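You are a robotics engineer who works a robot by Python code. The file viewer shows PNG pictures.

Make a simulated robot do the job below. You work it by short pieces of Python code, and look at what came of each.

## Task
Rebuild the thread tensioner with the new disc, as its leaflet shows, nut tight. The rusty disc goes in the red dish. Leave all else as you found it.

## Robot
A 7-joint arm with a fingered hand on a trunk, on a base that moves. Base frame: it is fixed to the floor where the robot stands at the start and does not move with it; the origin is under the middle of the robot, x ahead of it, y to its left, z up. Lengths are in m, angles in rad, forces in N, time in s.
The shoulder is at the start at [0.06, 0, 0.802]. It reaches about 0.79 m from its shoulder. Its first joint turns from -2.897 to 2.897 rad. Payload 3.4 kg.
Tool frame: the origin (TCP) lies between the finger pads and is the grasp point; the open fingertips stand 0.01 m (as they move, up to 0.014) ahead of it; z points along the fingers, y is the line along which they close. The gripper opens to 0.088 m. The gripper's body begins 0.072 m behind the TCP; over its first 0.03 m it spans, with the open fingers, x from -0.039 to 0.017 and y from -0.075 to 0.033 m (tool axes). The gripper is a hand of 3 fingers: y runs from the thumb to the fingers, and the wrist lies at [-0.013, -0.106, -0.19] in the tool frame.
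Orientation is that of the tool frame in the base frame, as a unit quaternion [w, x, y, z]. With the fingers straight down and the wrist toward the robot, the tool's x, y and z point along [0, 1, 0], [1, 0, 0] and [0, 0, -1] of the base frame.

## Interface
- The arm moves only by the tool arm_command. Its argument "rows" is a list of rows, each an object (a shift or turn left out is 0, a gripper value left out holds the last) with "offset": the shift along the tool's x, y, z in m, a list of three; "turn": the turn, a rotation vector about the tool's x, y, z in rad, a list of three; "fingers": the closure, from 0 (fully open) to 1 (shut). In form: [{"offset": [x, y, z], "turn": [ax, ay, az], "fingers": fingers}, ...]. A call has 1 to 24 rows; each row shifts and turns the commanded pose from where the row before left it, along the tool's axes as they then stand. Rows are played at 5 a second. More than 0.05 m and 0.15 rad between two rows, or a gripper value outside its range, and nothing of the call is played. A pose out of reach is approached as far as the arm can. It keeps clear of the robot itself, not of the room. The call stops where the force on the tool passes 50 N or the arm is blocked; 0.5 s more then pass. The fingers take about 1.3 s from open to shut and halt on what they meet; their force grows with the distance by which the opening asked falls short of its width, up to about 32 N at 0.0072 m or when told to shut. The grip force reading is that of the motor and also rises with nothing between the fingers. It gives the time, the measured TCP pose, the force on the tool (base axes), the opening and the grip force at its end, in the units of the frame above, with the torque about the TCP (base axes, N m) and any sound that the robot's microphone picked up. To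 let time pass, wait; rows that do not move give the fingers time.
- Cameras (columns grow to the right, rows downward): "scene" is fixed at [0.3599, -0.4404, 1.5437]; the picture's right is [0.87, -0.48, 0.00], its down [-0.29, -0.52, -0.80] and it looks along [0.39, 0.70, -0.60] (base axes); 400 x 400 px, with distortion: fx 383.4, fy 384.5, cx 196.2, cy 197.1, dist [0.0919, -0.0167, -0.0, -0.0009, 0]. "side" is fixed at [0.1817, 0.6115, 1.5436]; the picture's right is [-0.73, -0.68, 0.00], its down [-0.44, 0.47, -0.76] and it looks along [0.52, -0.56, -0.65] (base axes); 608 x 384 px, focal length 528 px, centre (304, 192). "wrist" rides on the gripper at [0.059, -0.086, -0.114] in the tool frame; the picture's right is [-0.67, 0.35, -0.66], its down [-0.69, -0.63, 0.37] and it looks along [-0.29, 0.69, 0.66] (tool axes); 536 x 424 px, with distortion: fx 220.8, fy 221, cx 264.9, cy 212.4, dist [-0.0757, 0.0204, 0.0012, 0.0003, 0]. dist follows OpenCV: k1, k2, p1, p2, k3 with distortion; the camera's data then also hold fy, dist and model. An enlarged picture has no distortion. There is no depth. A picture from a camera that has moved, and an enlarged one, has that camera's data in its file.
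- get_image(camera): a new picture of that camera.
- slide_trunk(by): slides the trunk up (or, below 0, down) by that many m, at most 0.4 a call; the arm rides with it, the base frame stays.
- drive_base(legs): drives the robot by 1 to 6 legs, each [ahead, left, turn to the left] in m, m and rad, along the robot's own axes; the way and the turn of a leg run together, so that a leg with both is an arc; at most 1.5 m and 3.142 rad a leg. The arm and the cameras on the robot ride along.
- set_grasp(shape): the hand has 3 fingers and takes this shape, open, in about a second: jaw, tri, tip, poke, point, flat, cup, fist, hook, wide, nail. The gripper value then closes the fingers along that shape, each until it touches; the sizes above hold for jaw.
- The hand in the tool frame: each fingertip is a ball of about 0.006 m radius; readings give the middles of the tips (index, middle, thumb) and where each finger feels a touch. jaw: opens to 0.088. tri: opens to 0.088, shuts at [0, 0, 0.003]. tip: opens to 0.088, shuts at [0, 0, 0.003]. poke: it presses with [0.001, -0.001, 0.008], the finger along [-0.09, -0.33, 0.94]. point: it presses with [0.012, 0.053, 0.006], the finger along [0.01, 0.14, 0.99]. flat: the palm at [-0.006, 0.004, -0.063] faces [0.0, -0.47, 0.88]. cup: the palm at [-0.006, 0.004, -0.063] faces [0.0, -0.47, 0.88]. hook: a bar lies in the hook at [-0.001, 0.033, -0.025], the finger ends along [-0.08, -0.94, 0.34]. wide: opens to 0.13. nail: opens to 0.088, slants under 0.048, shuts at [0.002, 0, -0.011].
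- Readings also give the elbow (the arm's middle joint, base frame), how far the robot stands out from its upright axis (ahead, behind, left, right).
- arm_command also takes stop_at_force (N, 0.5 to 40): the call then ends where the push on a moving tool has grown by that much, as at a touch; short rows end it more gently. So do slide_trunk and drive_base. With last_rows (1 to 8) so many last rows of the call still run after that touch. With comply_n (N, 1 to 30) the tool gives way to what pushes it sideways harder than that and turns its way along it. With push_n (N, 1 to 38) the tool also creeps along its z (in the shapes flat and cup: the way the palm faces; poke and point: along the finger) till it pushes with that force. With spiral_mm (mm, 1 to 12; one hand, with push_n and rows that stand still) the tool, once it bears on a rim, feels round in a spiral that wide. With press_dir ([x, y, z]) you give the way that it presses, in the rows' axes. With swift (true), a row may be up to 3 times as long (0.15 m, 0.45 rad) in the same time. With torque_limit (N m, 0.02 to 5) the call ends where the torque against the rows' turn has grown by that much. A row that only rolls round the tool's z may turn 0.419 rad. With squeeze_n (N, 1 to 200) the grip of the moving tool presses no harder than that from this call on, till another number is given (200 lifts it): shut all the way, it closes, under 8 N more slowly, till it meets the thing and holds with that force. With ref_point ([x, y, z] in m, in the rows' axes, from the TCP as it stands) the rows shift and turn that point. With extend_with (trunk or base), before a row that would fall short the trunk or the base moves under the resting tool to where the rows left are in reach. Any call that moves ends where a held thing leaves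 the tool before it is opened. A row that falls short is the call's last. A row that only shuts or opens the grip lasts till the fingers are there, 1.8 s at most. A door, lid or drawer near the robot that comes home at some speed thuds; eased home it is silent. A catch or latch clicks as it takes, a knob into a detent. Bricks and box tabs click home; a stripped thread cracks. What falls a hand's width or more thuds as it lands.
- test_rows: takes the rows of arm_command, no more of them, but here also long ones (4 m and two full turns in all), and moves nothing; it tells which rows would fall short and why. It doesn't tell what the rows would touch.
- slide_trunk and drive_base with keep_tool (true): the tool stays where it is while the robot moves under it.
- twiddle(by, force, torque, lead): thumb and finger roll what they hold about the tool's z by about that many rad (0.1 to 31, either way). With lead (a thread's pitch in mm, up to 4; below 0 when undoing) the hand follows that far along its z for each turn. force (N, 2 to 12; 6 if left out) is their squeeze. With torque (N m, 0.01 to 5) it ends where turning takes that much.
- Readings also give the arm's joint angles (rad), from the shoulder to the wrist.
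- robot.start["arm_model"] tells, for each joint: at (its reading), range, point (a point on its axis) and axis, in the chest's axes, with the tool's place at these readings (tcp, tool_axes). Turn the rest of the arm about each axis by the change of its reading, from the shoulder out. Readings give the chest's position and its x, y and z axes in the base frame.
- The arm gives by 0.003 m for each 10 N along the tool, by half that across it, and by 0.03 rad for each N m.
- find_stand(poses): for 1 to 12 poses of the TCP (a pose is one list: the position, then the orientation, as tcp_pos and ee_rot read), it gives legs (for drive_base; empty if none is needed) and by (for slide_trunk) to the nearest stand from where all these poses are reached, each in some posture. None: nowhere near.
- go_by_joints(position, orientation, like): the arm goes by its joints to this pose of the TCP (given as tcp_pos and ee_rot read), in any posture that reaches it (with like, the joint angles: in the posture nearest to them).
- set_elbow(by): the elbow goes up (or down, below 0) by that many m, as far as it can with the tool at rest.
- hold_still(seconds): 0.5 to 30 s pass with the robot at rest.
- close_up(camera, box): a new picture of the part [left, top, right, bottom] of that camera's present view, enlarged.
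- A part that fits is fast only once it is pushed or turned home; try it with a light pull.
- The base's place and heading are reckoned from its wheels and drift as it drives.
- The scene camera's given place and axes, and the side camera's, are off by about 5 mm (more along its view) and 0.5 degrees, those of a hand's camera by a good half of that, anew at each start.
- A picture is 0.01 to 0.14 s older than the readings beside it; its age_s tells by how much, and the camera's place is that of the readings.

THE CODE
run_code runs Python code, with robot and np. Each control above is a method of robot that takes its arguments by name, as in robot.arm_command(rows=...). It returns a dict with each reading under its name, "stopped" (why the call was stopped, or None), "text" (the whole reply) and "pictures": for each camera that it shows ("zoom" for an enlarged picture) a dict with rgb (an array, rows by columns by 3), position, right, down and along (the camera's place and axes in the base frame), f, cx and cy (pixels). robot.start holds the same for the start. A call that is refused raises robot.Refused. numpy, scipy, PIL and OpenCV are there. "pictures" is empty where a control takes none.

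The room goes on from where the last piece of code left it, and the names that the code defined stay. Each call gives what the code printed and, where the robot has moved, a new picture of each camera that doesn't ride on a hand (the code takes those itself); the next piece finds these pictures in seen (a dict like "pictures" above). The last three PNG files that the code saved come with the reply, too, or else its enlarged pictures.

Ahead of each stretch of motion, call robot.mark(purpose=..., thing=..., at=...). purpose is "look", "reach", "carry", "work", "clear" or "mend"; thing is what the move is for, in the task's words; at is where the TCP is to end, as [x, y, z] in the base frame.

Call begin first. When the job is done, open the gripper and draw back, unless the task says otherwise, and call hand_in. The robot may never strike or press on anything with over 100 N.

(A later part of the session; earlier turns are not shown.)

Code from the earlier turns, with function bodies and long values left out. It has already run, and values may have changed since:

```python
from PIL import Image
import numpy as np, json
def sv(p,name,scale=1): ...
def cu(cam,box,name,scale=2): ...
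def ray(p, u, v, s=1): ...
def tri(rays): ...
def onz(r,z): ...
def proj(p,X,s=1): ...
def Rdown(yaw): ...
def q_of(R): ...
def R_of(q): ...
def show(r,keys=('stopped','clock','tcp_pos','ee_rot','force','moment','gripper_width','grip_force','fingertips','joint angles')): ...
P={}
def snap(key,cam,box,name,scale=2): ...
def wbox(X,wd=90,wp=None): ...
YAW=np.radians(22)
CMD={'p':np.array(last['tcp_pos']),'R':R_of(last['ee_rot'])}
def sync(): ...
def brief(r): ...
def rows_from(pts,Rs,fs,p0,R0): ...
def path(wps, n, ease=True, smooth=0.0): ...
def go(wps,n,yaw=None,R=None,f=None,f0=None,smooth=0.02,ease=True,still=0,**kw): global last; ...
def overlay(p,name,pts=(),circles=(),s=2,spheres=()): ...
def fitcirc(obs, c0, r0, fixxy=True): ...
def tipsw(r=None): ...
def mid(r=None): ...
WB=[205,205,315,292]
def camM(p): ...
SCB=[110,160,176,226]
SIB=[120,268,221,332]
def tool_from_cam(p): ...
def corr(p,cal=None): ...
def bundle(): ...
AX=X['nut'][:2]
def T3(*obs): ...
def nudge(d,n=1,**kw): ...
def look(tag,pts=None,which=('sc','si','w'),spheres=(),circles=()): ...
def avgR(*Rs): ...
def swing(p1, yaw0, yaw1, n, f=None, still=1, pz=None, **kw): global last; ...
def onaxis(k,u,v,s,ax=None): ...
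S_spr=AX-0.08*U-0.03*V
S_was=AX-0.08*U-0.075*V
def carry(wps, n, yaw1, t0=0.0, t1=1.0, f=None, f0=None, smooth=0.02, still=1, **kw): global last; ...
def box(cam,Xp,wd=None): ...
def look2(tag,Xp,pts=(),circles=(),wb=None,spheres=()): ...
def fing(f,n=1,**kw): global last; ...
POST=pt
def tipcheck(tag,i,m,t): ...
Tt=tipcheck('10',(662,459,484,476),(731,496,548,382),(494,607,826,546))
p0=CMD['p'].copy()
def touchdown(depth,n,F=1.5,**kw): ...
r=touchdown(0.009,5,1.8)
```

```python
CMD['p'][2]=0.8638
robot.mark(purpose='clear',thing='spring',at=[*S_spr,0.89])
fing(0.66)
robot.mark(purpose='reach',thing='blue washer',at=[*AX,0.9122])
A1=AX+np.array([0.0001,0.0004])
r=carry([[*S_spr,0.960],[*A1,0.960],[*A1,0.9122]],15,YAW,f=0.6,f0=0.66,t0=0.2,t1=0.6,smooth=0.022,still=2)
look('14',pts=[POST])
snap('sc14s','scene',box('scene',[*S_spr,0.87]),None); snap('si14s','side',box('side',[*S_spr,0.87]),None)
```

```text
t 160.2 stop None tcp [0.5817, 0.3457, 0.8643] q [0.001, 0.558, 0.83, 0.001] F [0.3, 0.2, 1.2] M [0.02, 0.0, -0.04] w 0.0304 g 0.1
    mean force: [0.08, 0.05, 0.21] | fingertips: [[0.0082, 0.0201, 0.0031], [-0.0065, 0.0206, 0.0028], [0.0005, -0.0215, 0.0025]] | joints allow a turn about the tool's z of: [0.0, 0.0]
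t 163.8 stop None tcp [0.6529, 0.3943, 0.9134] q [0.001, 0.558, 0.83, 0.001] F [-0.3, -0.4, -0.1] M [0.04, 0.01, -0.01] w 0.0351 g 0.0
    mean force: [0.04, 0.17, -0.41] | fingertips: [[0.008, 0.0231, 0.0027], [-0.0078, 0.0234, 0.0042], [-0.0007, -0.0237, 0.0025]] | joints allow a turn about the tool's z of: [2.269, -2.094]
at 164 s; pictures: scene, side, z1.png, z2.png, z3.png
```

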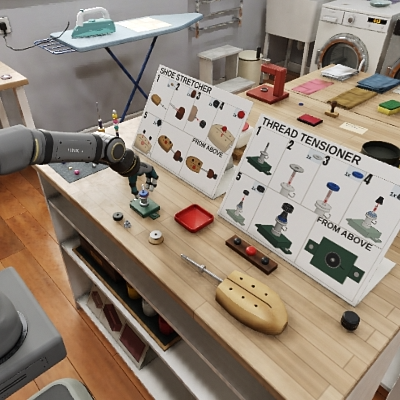

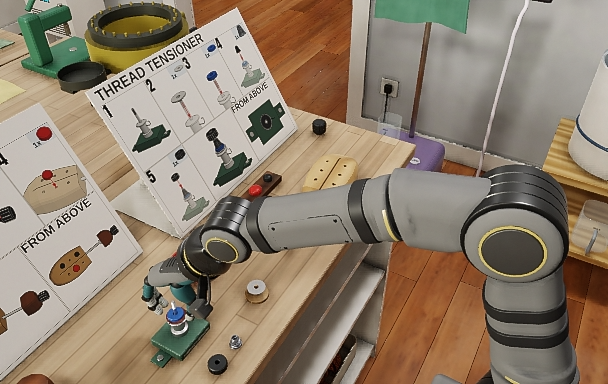

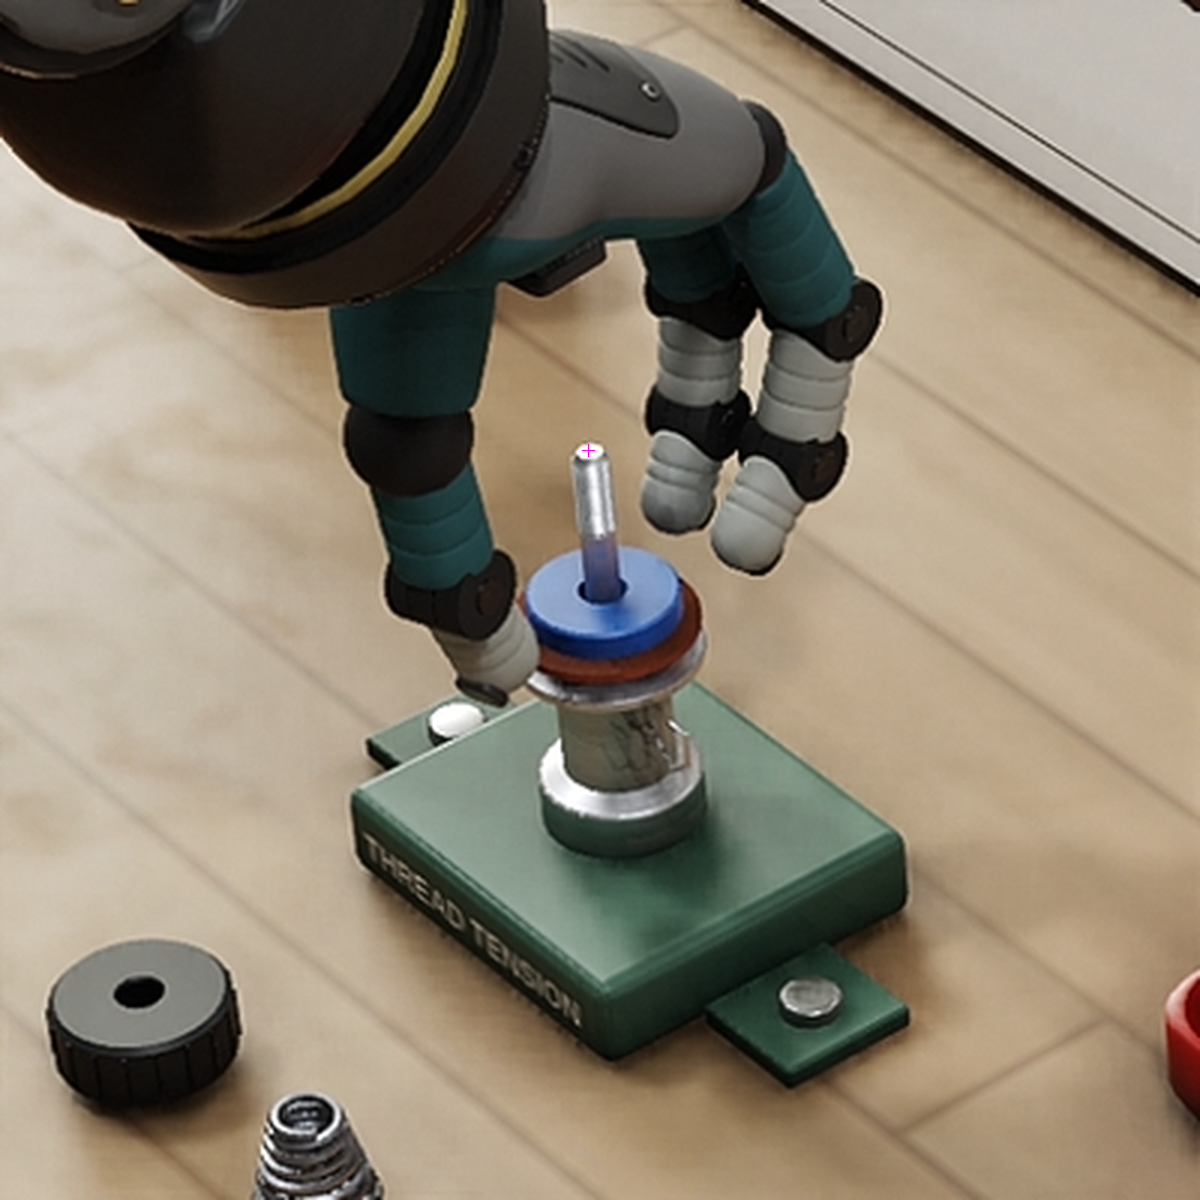

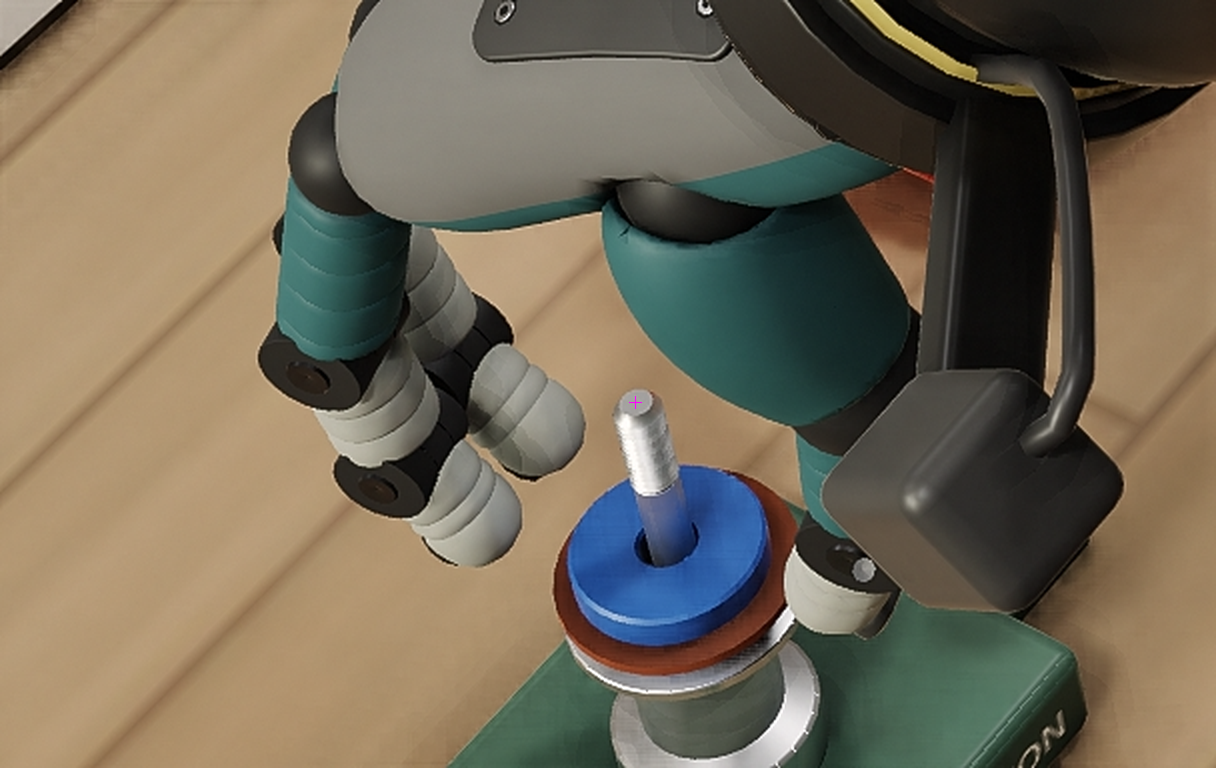

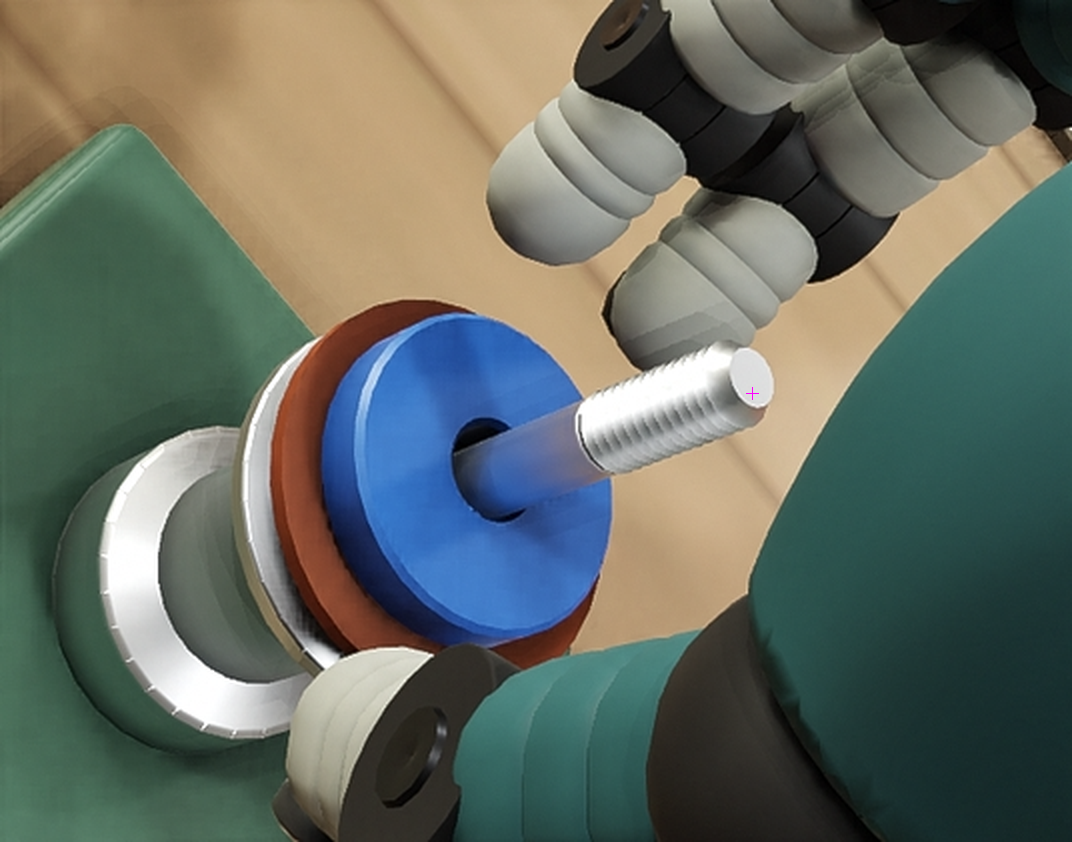

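```python
Tt=tipcheck('14',(676,497,475,519),(747,536,538,426),(503,655,835,584))
print('washer top',T3(('sc14',602,590,3),('si14',667,543,2)))
c=np.r_[AX,0.909]
print('blue top',fitcirc([('sc14',526,593,3),('sc14',680,588,3),('sc14',604,637,3),('sc14',570,552,3),('si14',570,562,2),('si14',766,522,2),('si14',700,466,2),('si14',650,620,2)],c,0.012,False))
print('rusty top',fitcirc([('sc12',508,625,3),('sc12',702,618,3),('sc12',606,677,3),('si12',555,590,2),('si12',803,545,2),('si12',650,668,2),('si12',745,473,2)],np.r_[AX,0.903],0.015,False))
```

```text
index [0.6713 0.4083 0.9111] [0.02 0.02] rel axis (tool x,y) mm [ 7.1 23.2]
middle [0.6775 0.3944 0.9105] [0.35 0.35] rel axis (tool x,y) mm [-8.1 23.7]
thumb [0.632  0.3836 0.9106] [0.31 0.31] rel axis (tool x,y) mm [ -1.1 -22.6]
true tcp [0.6531 0.3927 0.9139] cmd [0.6526 0.3934 0.9122] diff [ 0.6 -0.7  1.7]
washer top (array([0.6525, 0.3936, 0.9093]), array([0.01, 0.01]))
blue top (array([0.9092, 0.0118, 0.6525, 0.3933]), array([-0.  ,  0.02,  0.09,  0.09,  0.07,  0.08, -0.17, -0.18]))
rusty top (array([0.9043, 0.0151, 0.6523, 0.3929]), array([-0.17, -0.09, -0.05, -0.01,  0.05,  0.16,  0.1 ]))
at 164 s; pictures: none, as the robot has not moved
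```

```python
CMD['p']=Tt.copy()
r=go([Tt+[-0.0006,0.0008,-0.0019]],1,f=0.65,squeeze_n=4)
r=fing(1.0,2,squeeze_n=4)
look('15',pts=[POST])
```

```text
t 164.5 stop None tcp [0.6511, 0.3945, 0.9103] q [0.001, 0.558, 0.83, 0.001] F [-0.5, 0.2, -0.2] M [0.0, 0.01, -0.01] w 0.0291 g 0.2
    fingertips: [[0.0072, 0.0208, 0.003], [-0.007, 0.0201, 0.0027], [-0.0006, -0.0193, 0.0018]] | joints allow a turn about the tool's z of: [2.269, -2.094]
t 165.7 stop None tcp [0.6517, 0.3933, 0.9106] q [0.001, 0.558, 0.83, 0.001] F [1.3, -0.2, 0.4] M [0.01, 0.0, 0.01] w 0.0204 g 3.2
    mean force: [0.47, 0.22, 1.06] | fingertips: [[0.0073, 0.0146, 0.003], [-0.0082, 0.0146, 0.0037], [-0.001, -0.0164, 0.0013]] | touch: [[0.0064, 0.0105, 0.0024], [-0.0058, 0.0135, 0.0064], [0.0022, -0.0114, 0.0042]] | joints allow a turn about the tool's z of: [2.269, -2.094]
at 166 s; pictures: scene, side, z1.png, z2.png, z3.png
```

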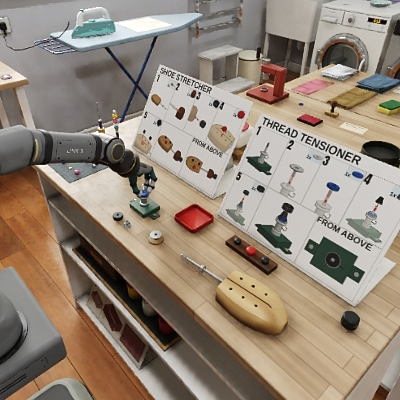

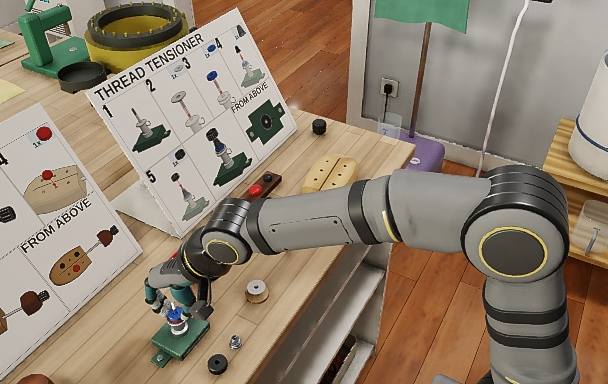

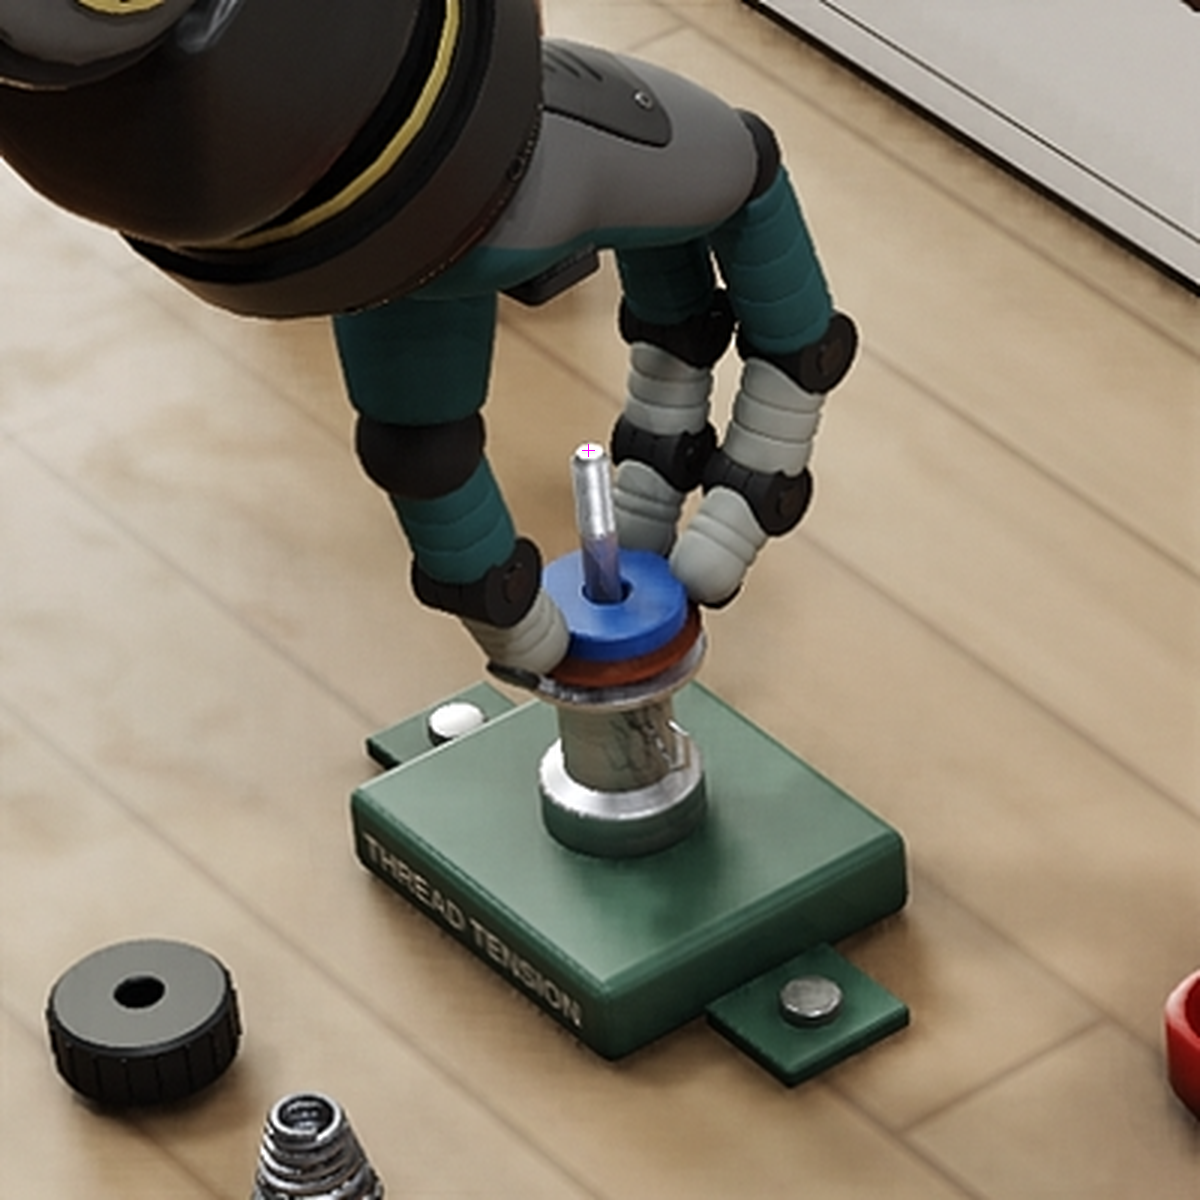

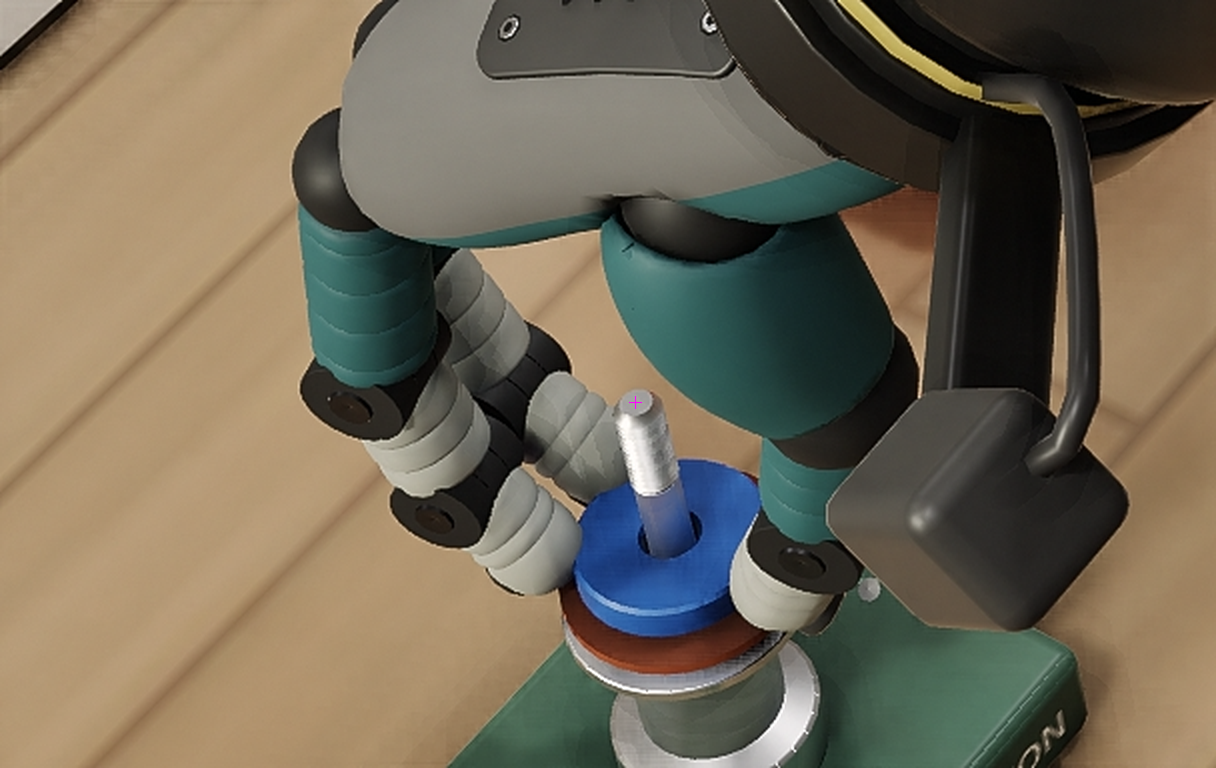

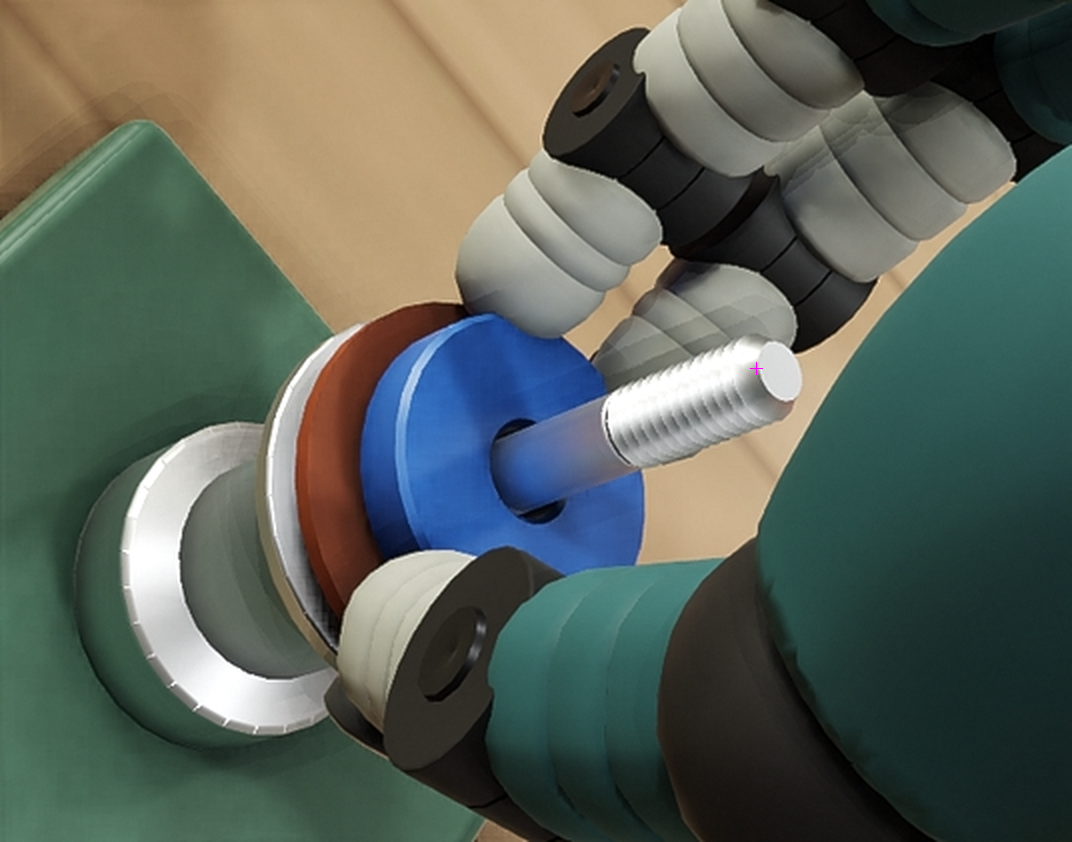

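```python
robot.mark(purpose='carry',thing='blue washer (set aside on the table)',at=[*S_was,0.859])
p0=CMD['p'].copy()
r=go([p0+[0,0,0.040]],8,ease=True)
look('16',pts=[POST])
```

```text
t 167.2 stop stopped in row 6: the held thing left the tool; the commanded pose is now the measured one tcp [0.6522, 0.3937, 0.9282] q [0.001, 0.558, 0.83, 0.001] F [-0.3, -0.2, 0.1] M [0.01, 0.01, -0.03] w 0.0149 g 3.5
    fingertips: [[0.0076, 0.0121, 0.0024], [-0.0082, 0.0107, 0.0015], [0.0, -0.0098, 0.0009]] | joints allow a turn about the tool's z of: [2.094, -2.094] | stopped in row 6: the held thing left the tool; the commanded pose is now the measured one
at 168 s; pictures: scene, side, z1.png, z2.png, z3.png
```

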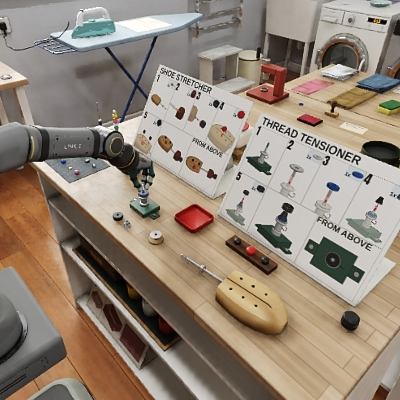

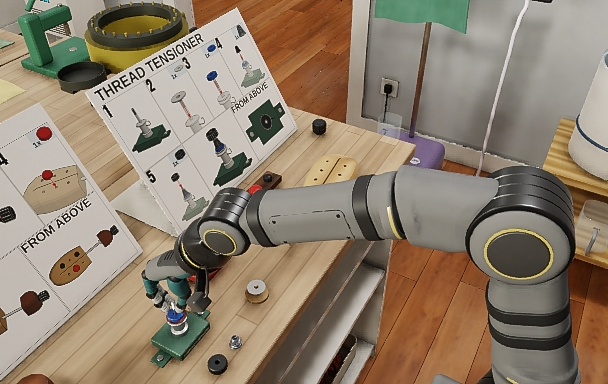

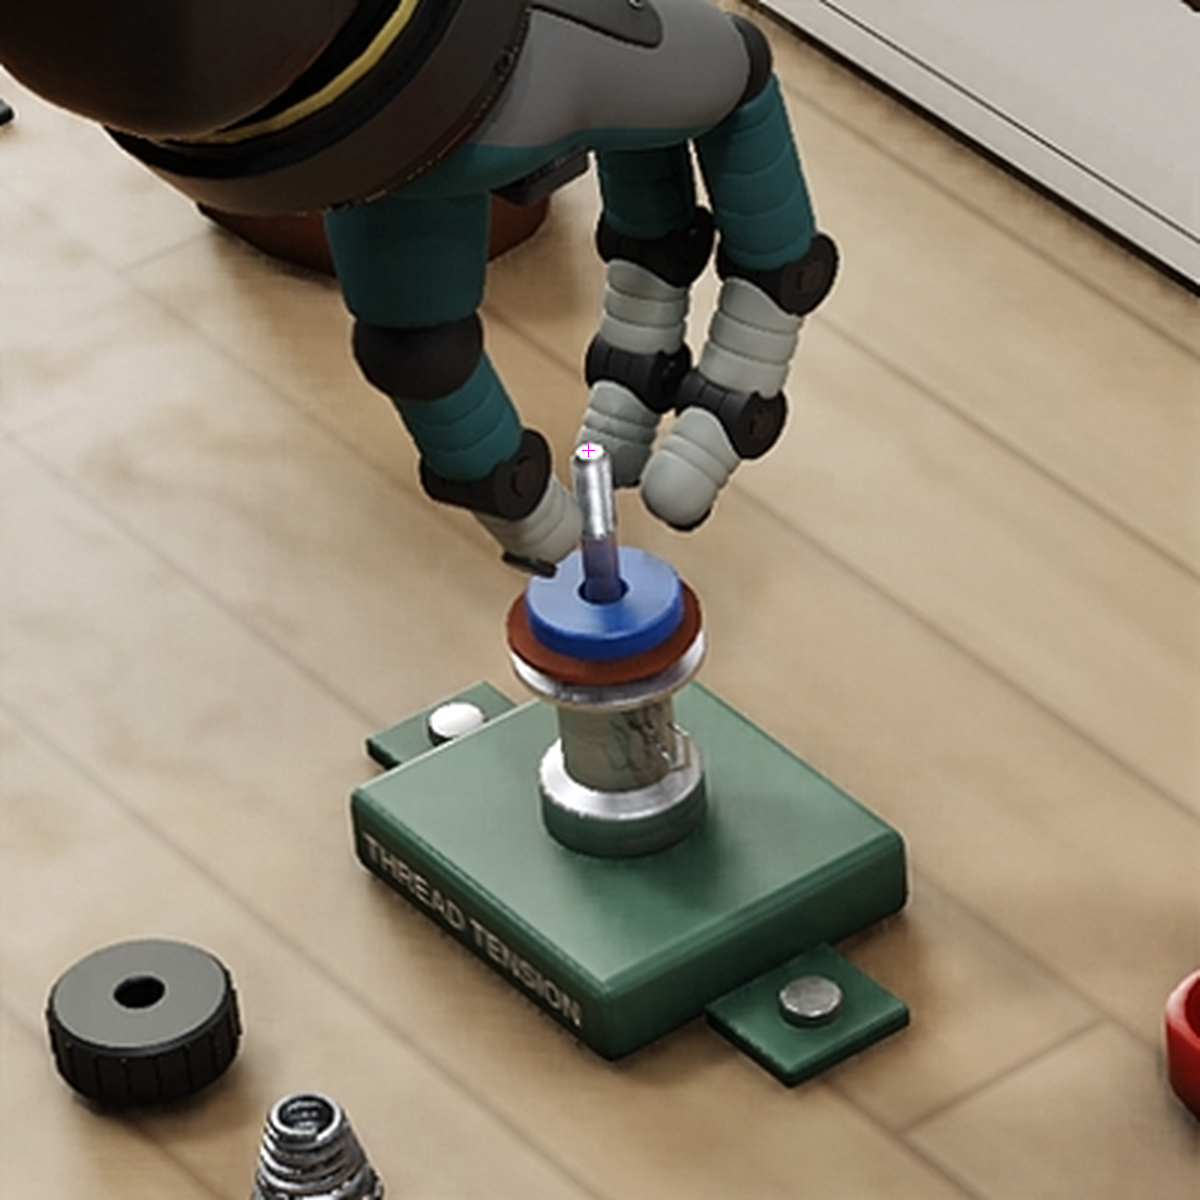

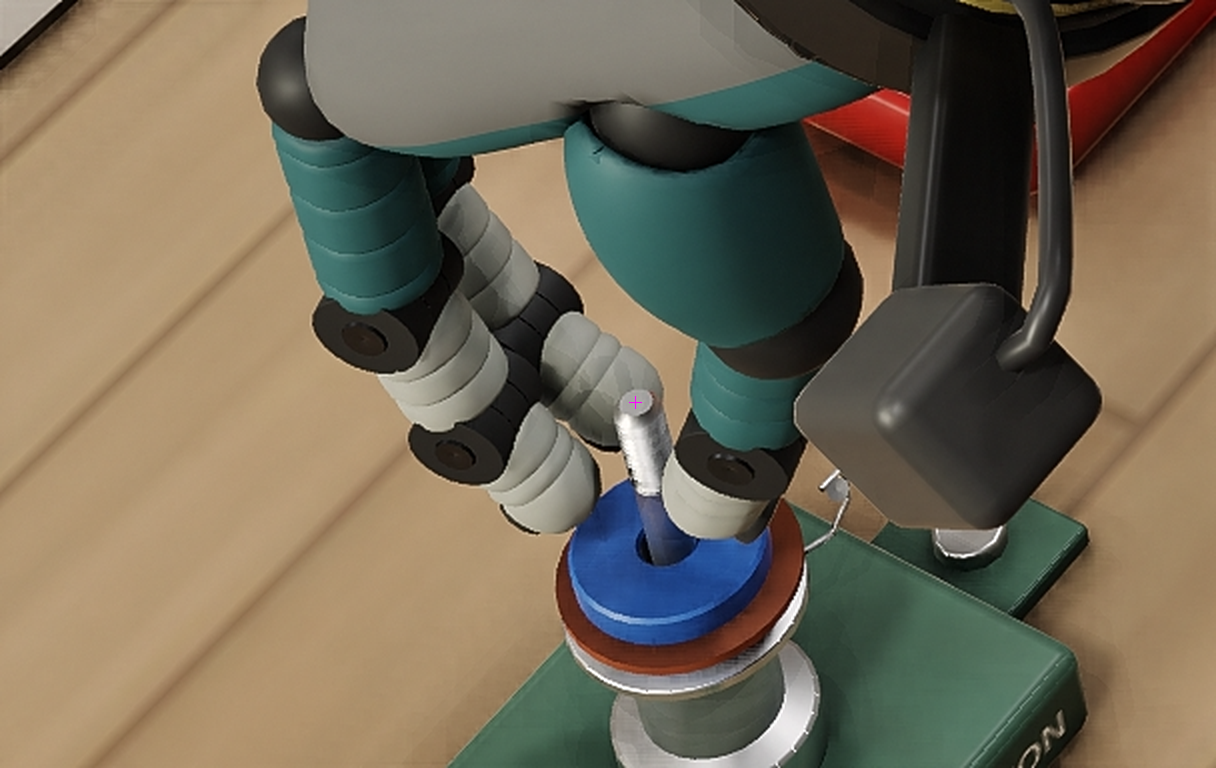

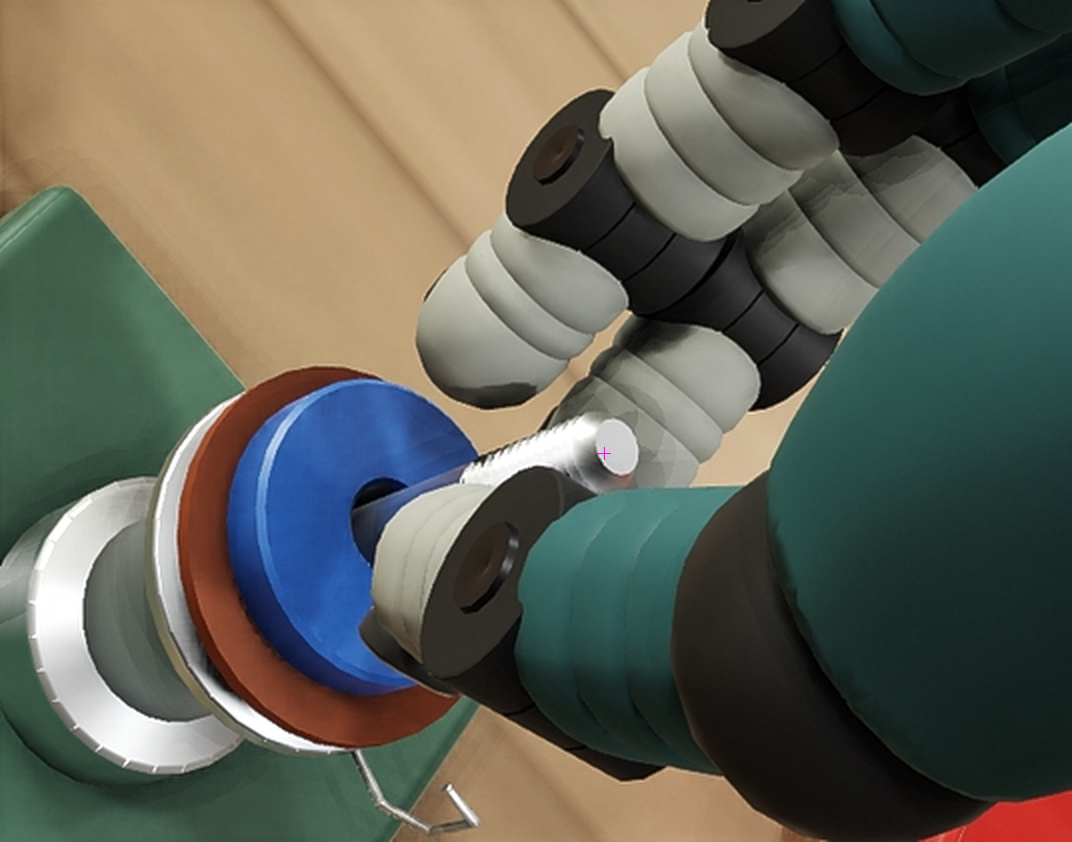

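```python
for nm,o in (('index',(641,533,535,548)),('middle',(706,570,600,462)),('thumb',(536,639,780,583))):
    q,e=T3(('sc15',o[0],o[1],3),('si15',o[2],o[3],2)); print(nm,q,e,np.round(1000*(Rdown(YAW).T@(q-np.r_[AX,q[2]]))[:2],1))
print('washer',T3(('sc15',606,592,3),('si15',671,536,2)))
sync(); CMD['R']=Rdown(YAW)
Tt=tipcheck('16',(615,455,553,486),(678,489,616,392),(549,525,712,491))
c=np.r_[AX,0.909]
def crop(k,name,l,t,w_,h_,s0,up=3):
    im=Image.fromarray(P[k]['rgb']).crop((l//s0,t//s0,(l+w_)//s0,(t+h_)//s0)); im.resize((im.width*s0*up,im.height*s0*up),Image.BICUBIC).save(name)
crop('sc15','z1.png',420,420,390,330,3); crop('si15','z2.png',460,380,400,330,2)
```

```text
index [0.6639 0.405  0.9089] [0.06 0.06] [ 6.9 15.1]
middle [0.6691 0.3917 0.9085] [0.13 0.13] [-7.4 14.9]
thumb [0.6386 0.3874 0.9085] [0.47 0.47] [ -0. -15.]
washer (array([0.6528, 0.3927, 0.9094]), array([0.04, 0.04]))
index [0.6593 0.4034 0.9252] [1.27 1.27] rel axis (tool x,y) mm [ 7.1 10.2]
middle [0.6644 0.39   0.9258] [0.8 0.8] rel axis (tool x,y) mm [-7.3  9.9]
thumb [0.6436 0.3909 0.9258] [0.77 0.77] rel axis (tool x,y) mm [ 1.3 -9.1]
true tcp [0.6517 0.3933 0.9272] cmd [0.6522 0.3937 0.9282] diff [-0.5 -0.4 -1. ]
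at 168 s; pictures: z1.png, z2.png
```

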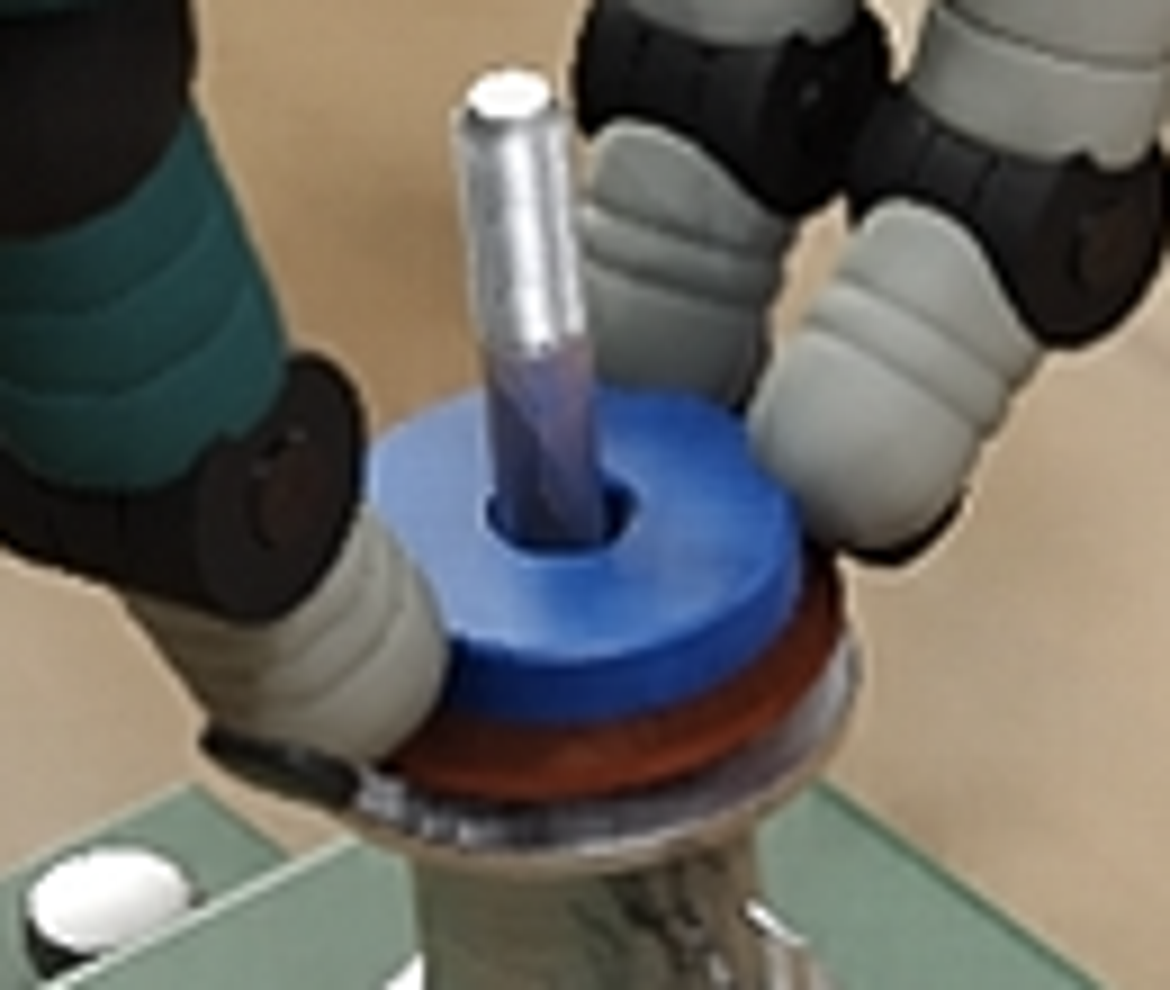

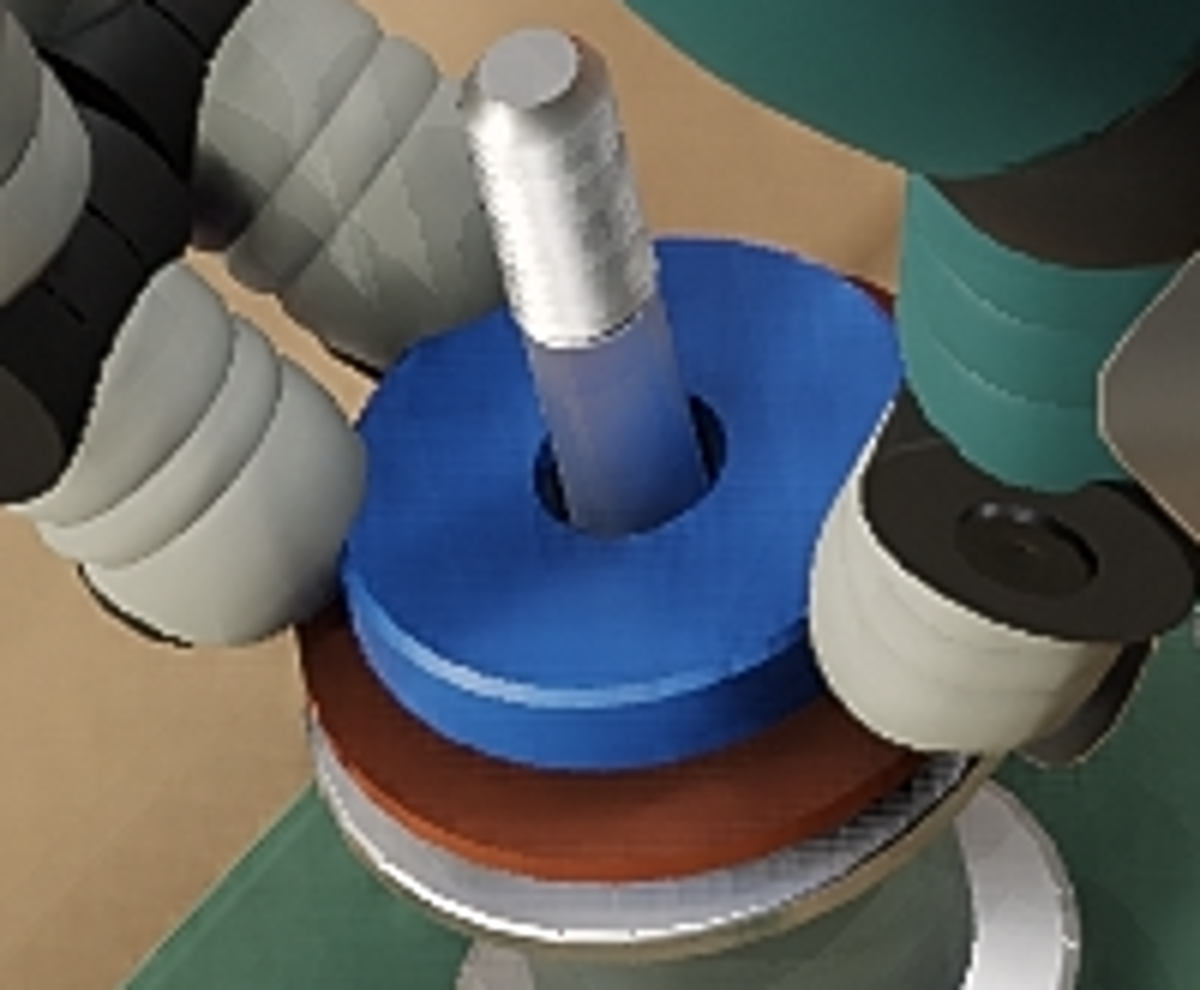

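```python
def crop_ov(k,name,l,t,w_,h_,s0,up=3,**kw):
    overlay(corr(P[k]),'tmp.jpg',s=s0*up,**kw); Image.open('tmp.jpg').crop((l*up,t*up,(l+w_)*up,(t+h_)*up)).save(name)
crop('sc16','z1.png',420,330,390,330,3); crop('w16','z2.png',300,400,400,330,2)
crop('sc6','z3.png',330,270,480,300,3,up=2)
```

```text
at 168 s; pictures: z1.png, z2.png, z3.png
```

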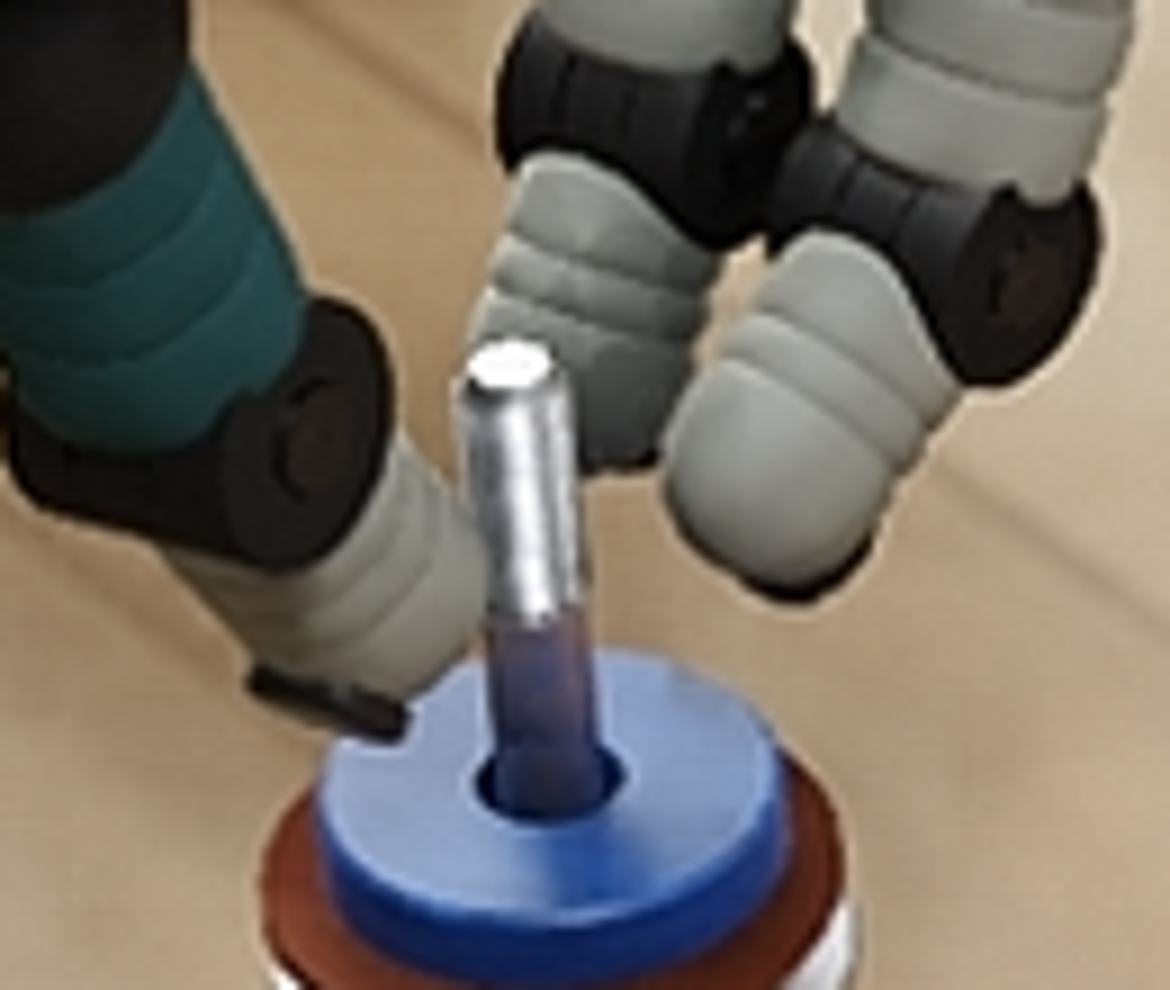

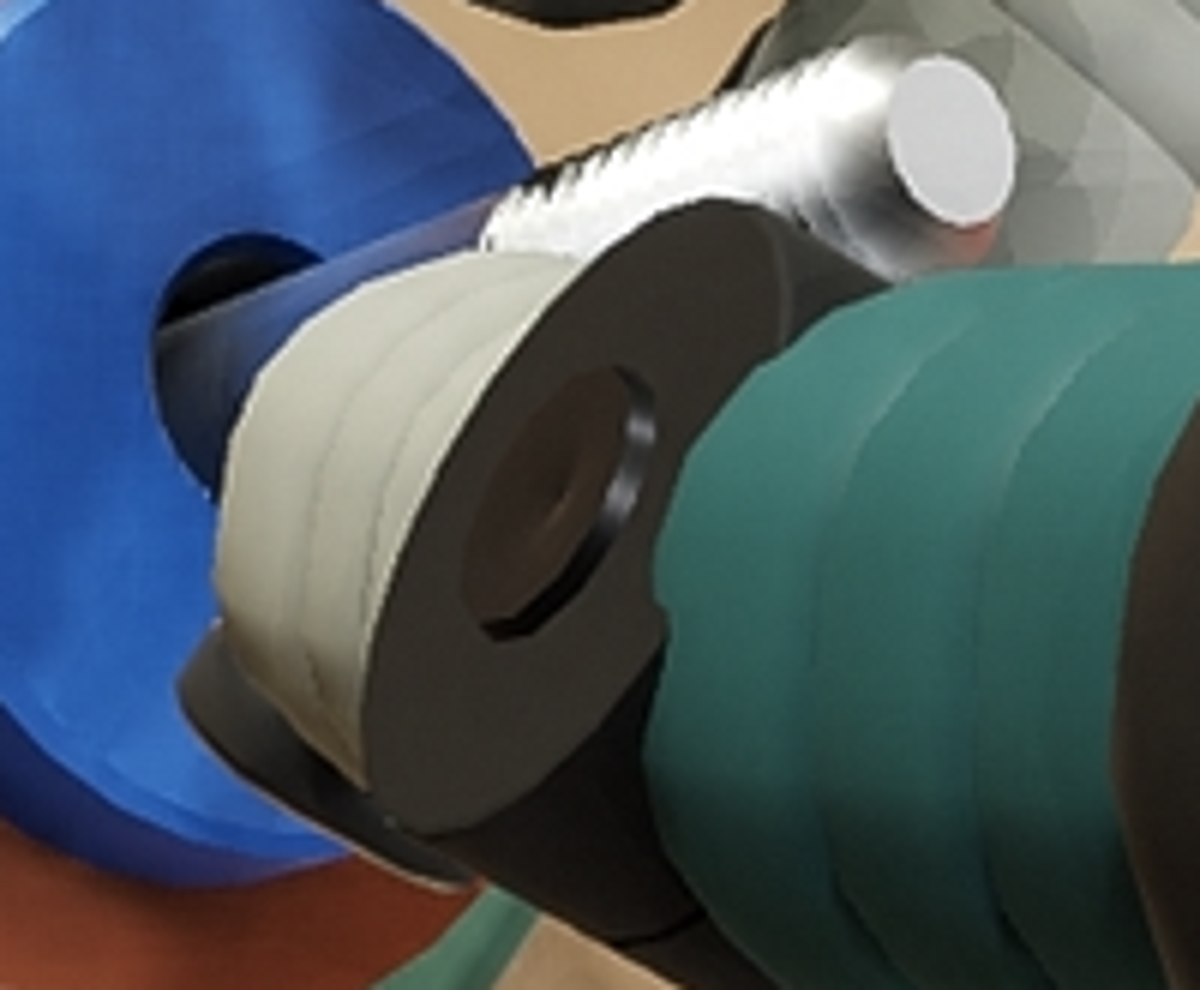

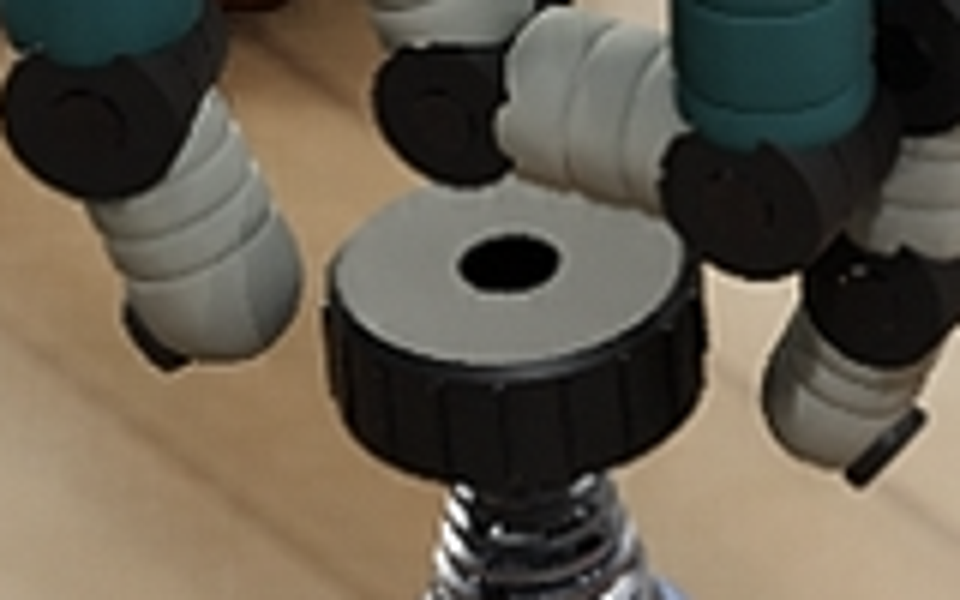

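```python
CMD['p']=np.array([0.6519,0.3935,0.9276]); CMD['R']=Rdown(YAW)
robot.mark(purpose='mend',thing='blue washer (grip anew)',at=[*AX,0.910])
A2=np.array([0.6523,0.3937])
r=go([[*A2,0.9240]],2,f=0.62)
r=go([[*A2,0.9120]],3,f=0.68)
r=go([[*A2,0.9098]],3,f=1.0,ease=False,squeeze_n=10)
r=fing(1.0,2)
look('17',pts=[POST])
```

```text
t 168.7 stop None tcp [0.6517, 0.393, 0.9245] q [0.001, 0.558, 0.83, 0.001] F [-0.6, 1.1, -0.1] M [-0.01, 0.02, -0.01] w 0.0324 g 0.2
    fingertips: [[0.0077, 0.0219, 0.0039], [-0.0075, 0.0228, 0.0042], [-0.0008, -0.0239, 0.0034]] | joints allow a turn about the tool's z of: [2.094, -2.094]
t 169.8 stop None tcp [0.6533, 0.3955, 0.9124] q [0.001, 0.558, 0.83, 0.001] F [0.1, -0.6, -0.2] M [0.0, -0.02, -0.02] w 0.029 g 0.1
    fingertips: [[0.007, 0.0204, 0.003], [-0.0067, 0.0199, 0.0026], [-0.0002, -0.0202, 0.0021]] | joints allow a turn about the tool's z of: [2.269, -2.094]
t 171.3 stop None tcp [0.6526, 0.3963, 0.9116] q [0.002, 0.558, 0.83, 0.002] F [1.7, 0.6, 4.2] M [0.0, -0.03, -0.01] w 0.0187 g 10.2
    fingertips: [[0.0075, 0.0131, 0.002], [-0.0083, 0.0153, 0.0024], [-0.0003, -0.0146, 0.0024]] | touch: [[0.0046, 0.0091, 0.0038], [-0.0044, 0.0119, 0.0073], [-0.0008, -0.0113, 0.0056]] | joints allow a turn about the tool's z of: [2.269, -2.094]
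t 171.8 stop None tcp [0.6526, 0.3964, 0.9116] q [0.002, 0.558, 0.83, 0.002] F [0.9, 0.3, 4.1] M [0.01, 0.04, 0.0] w 0.0188 g 10.0
    mean force: [1.14, -0.02, 3.84] | fingertips: [[0.0075, 0.0131, 0.002], [-0.0083, 0.0153, 0.0024], [-0.0003, -0.0146, 0.0024]] | touch: [[0.005, 0.0092, 0.0036], [-0.0056, 0.0117, 0.0071], [-0.0015, -0.0114, 0.0047]] | joints allow a turn about the tool's z of: [2.269, -2.094]
at 172 s; pictures: scene, side, z1.png, z2.png, z3.png
```

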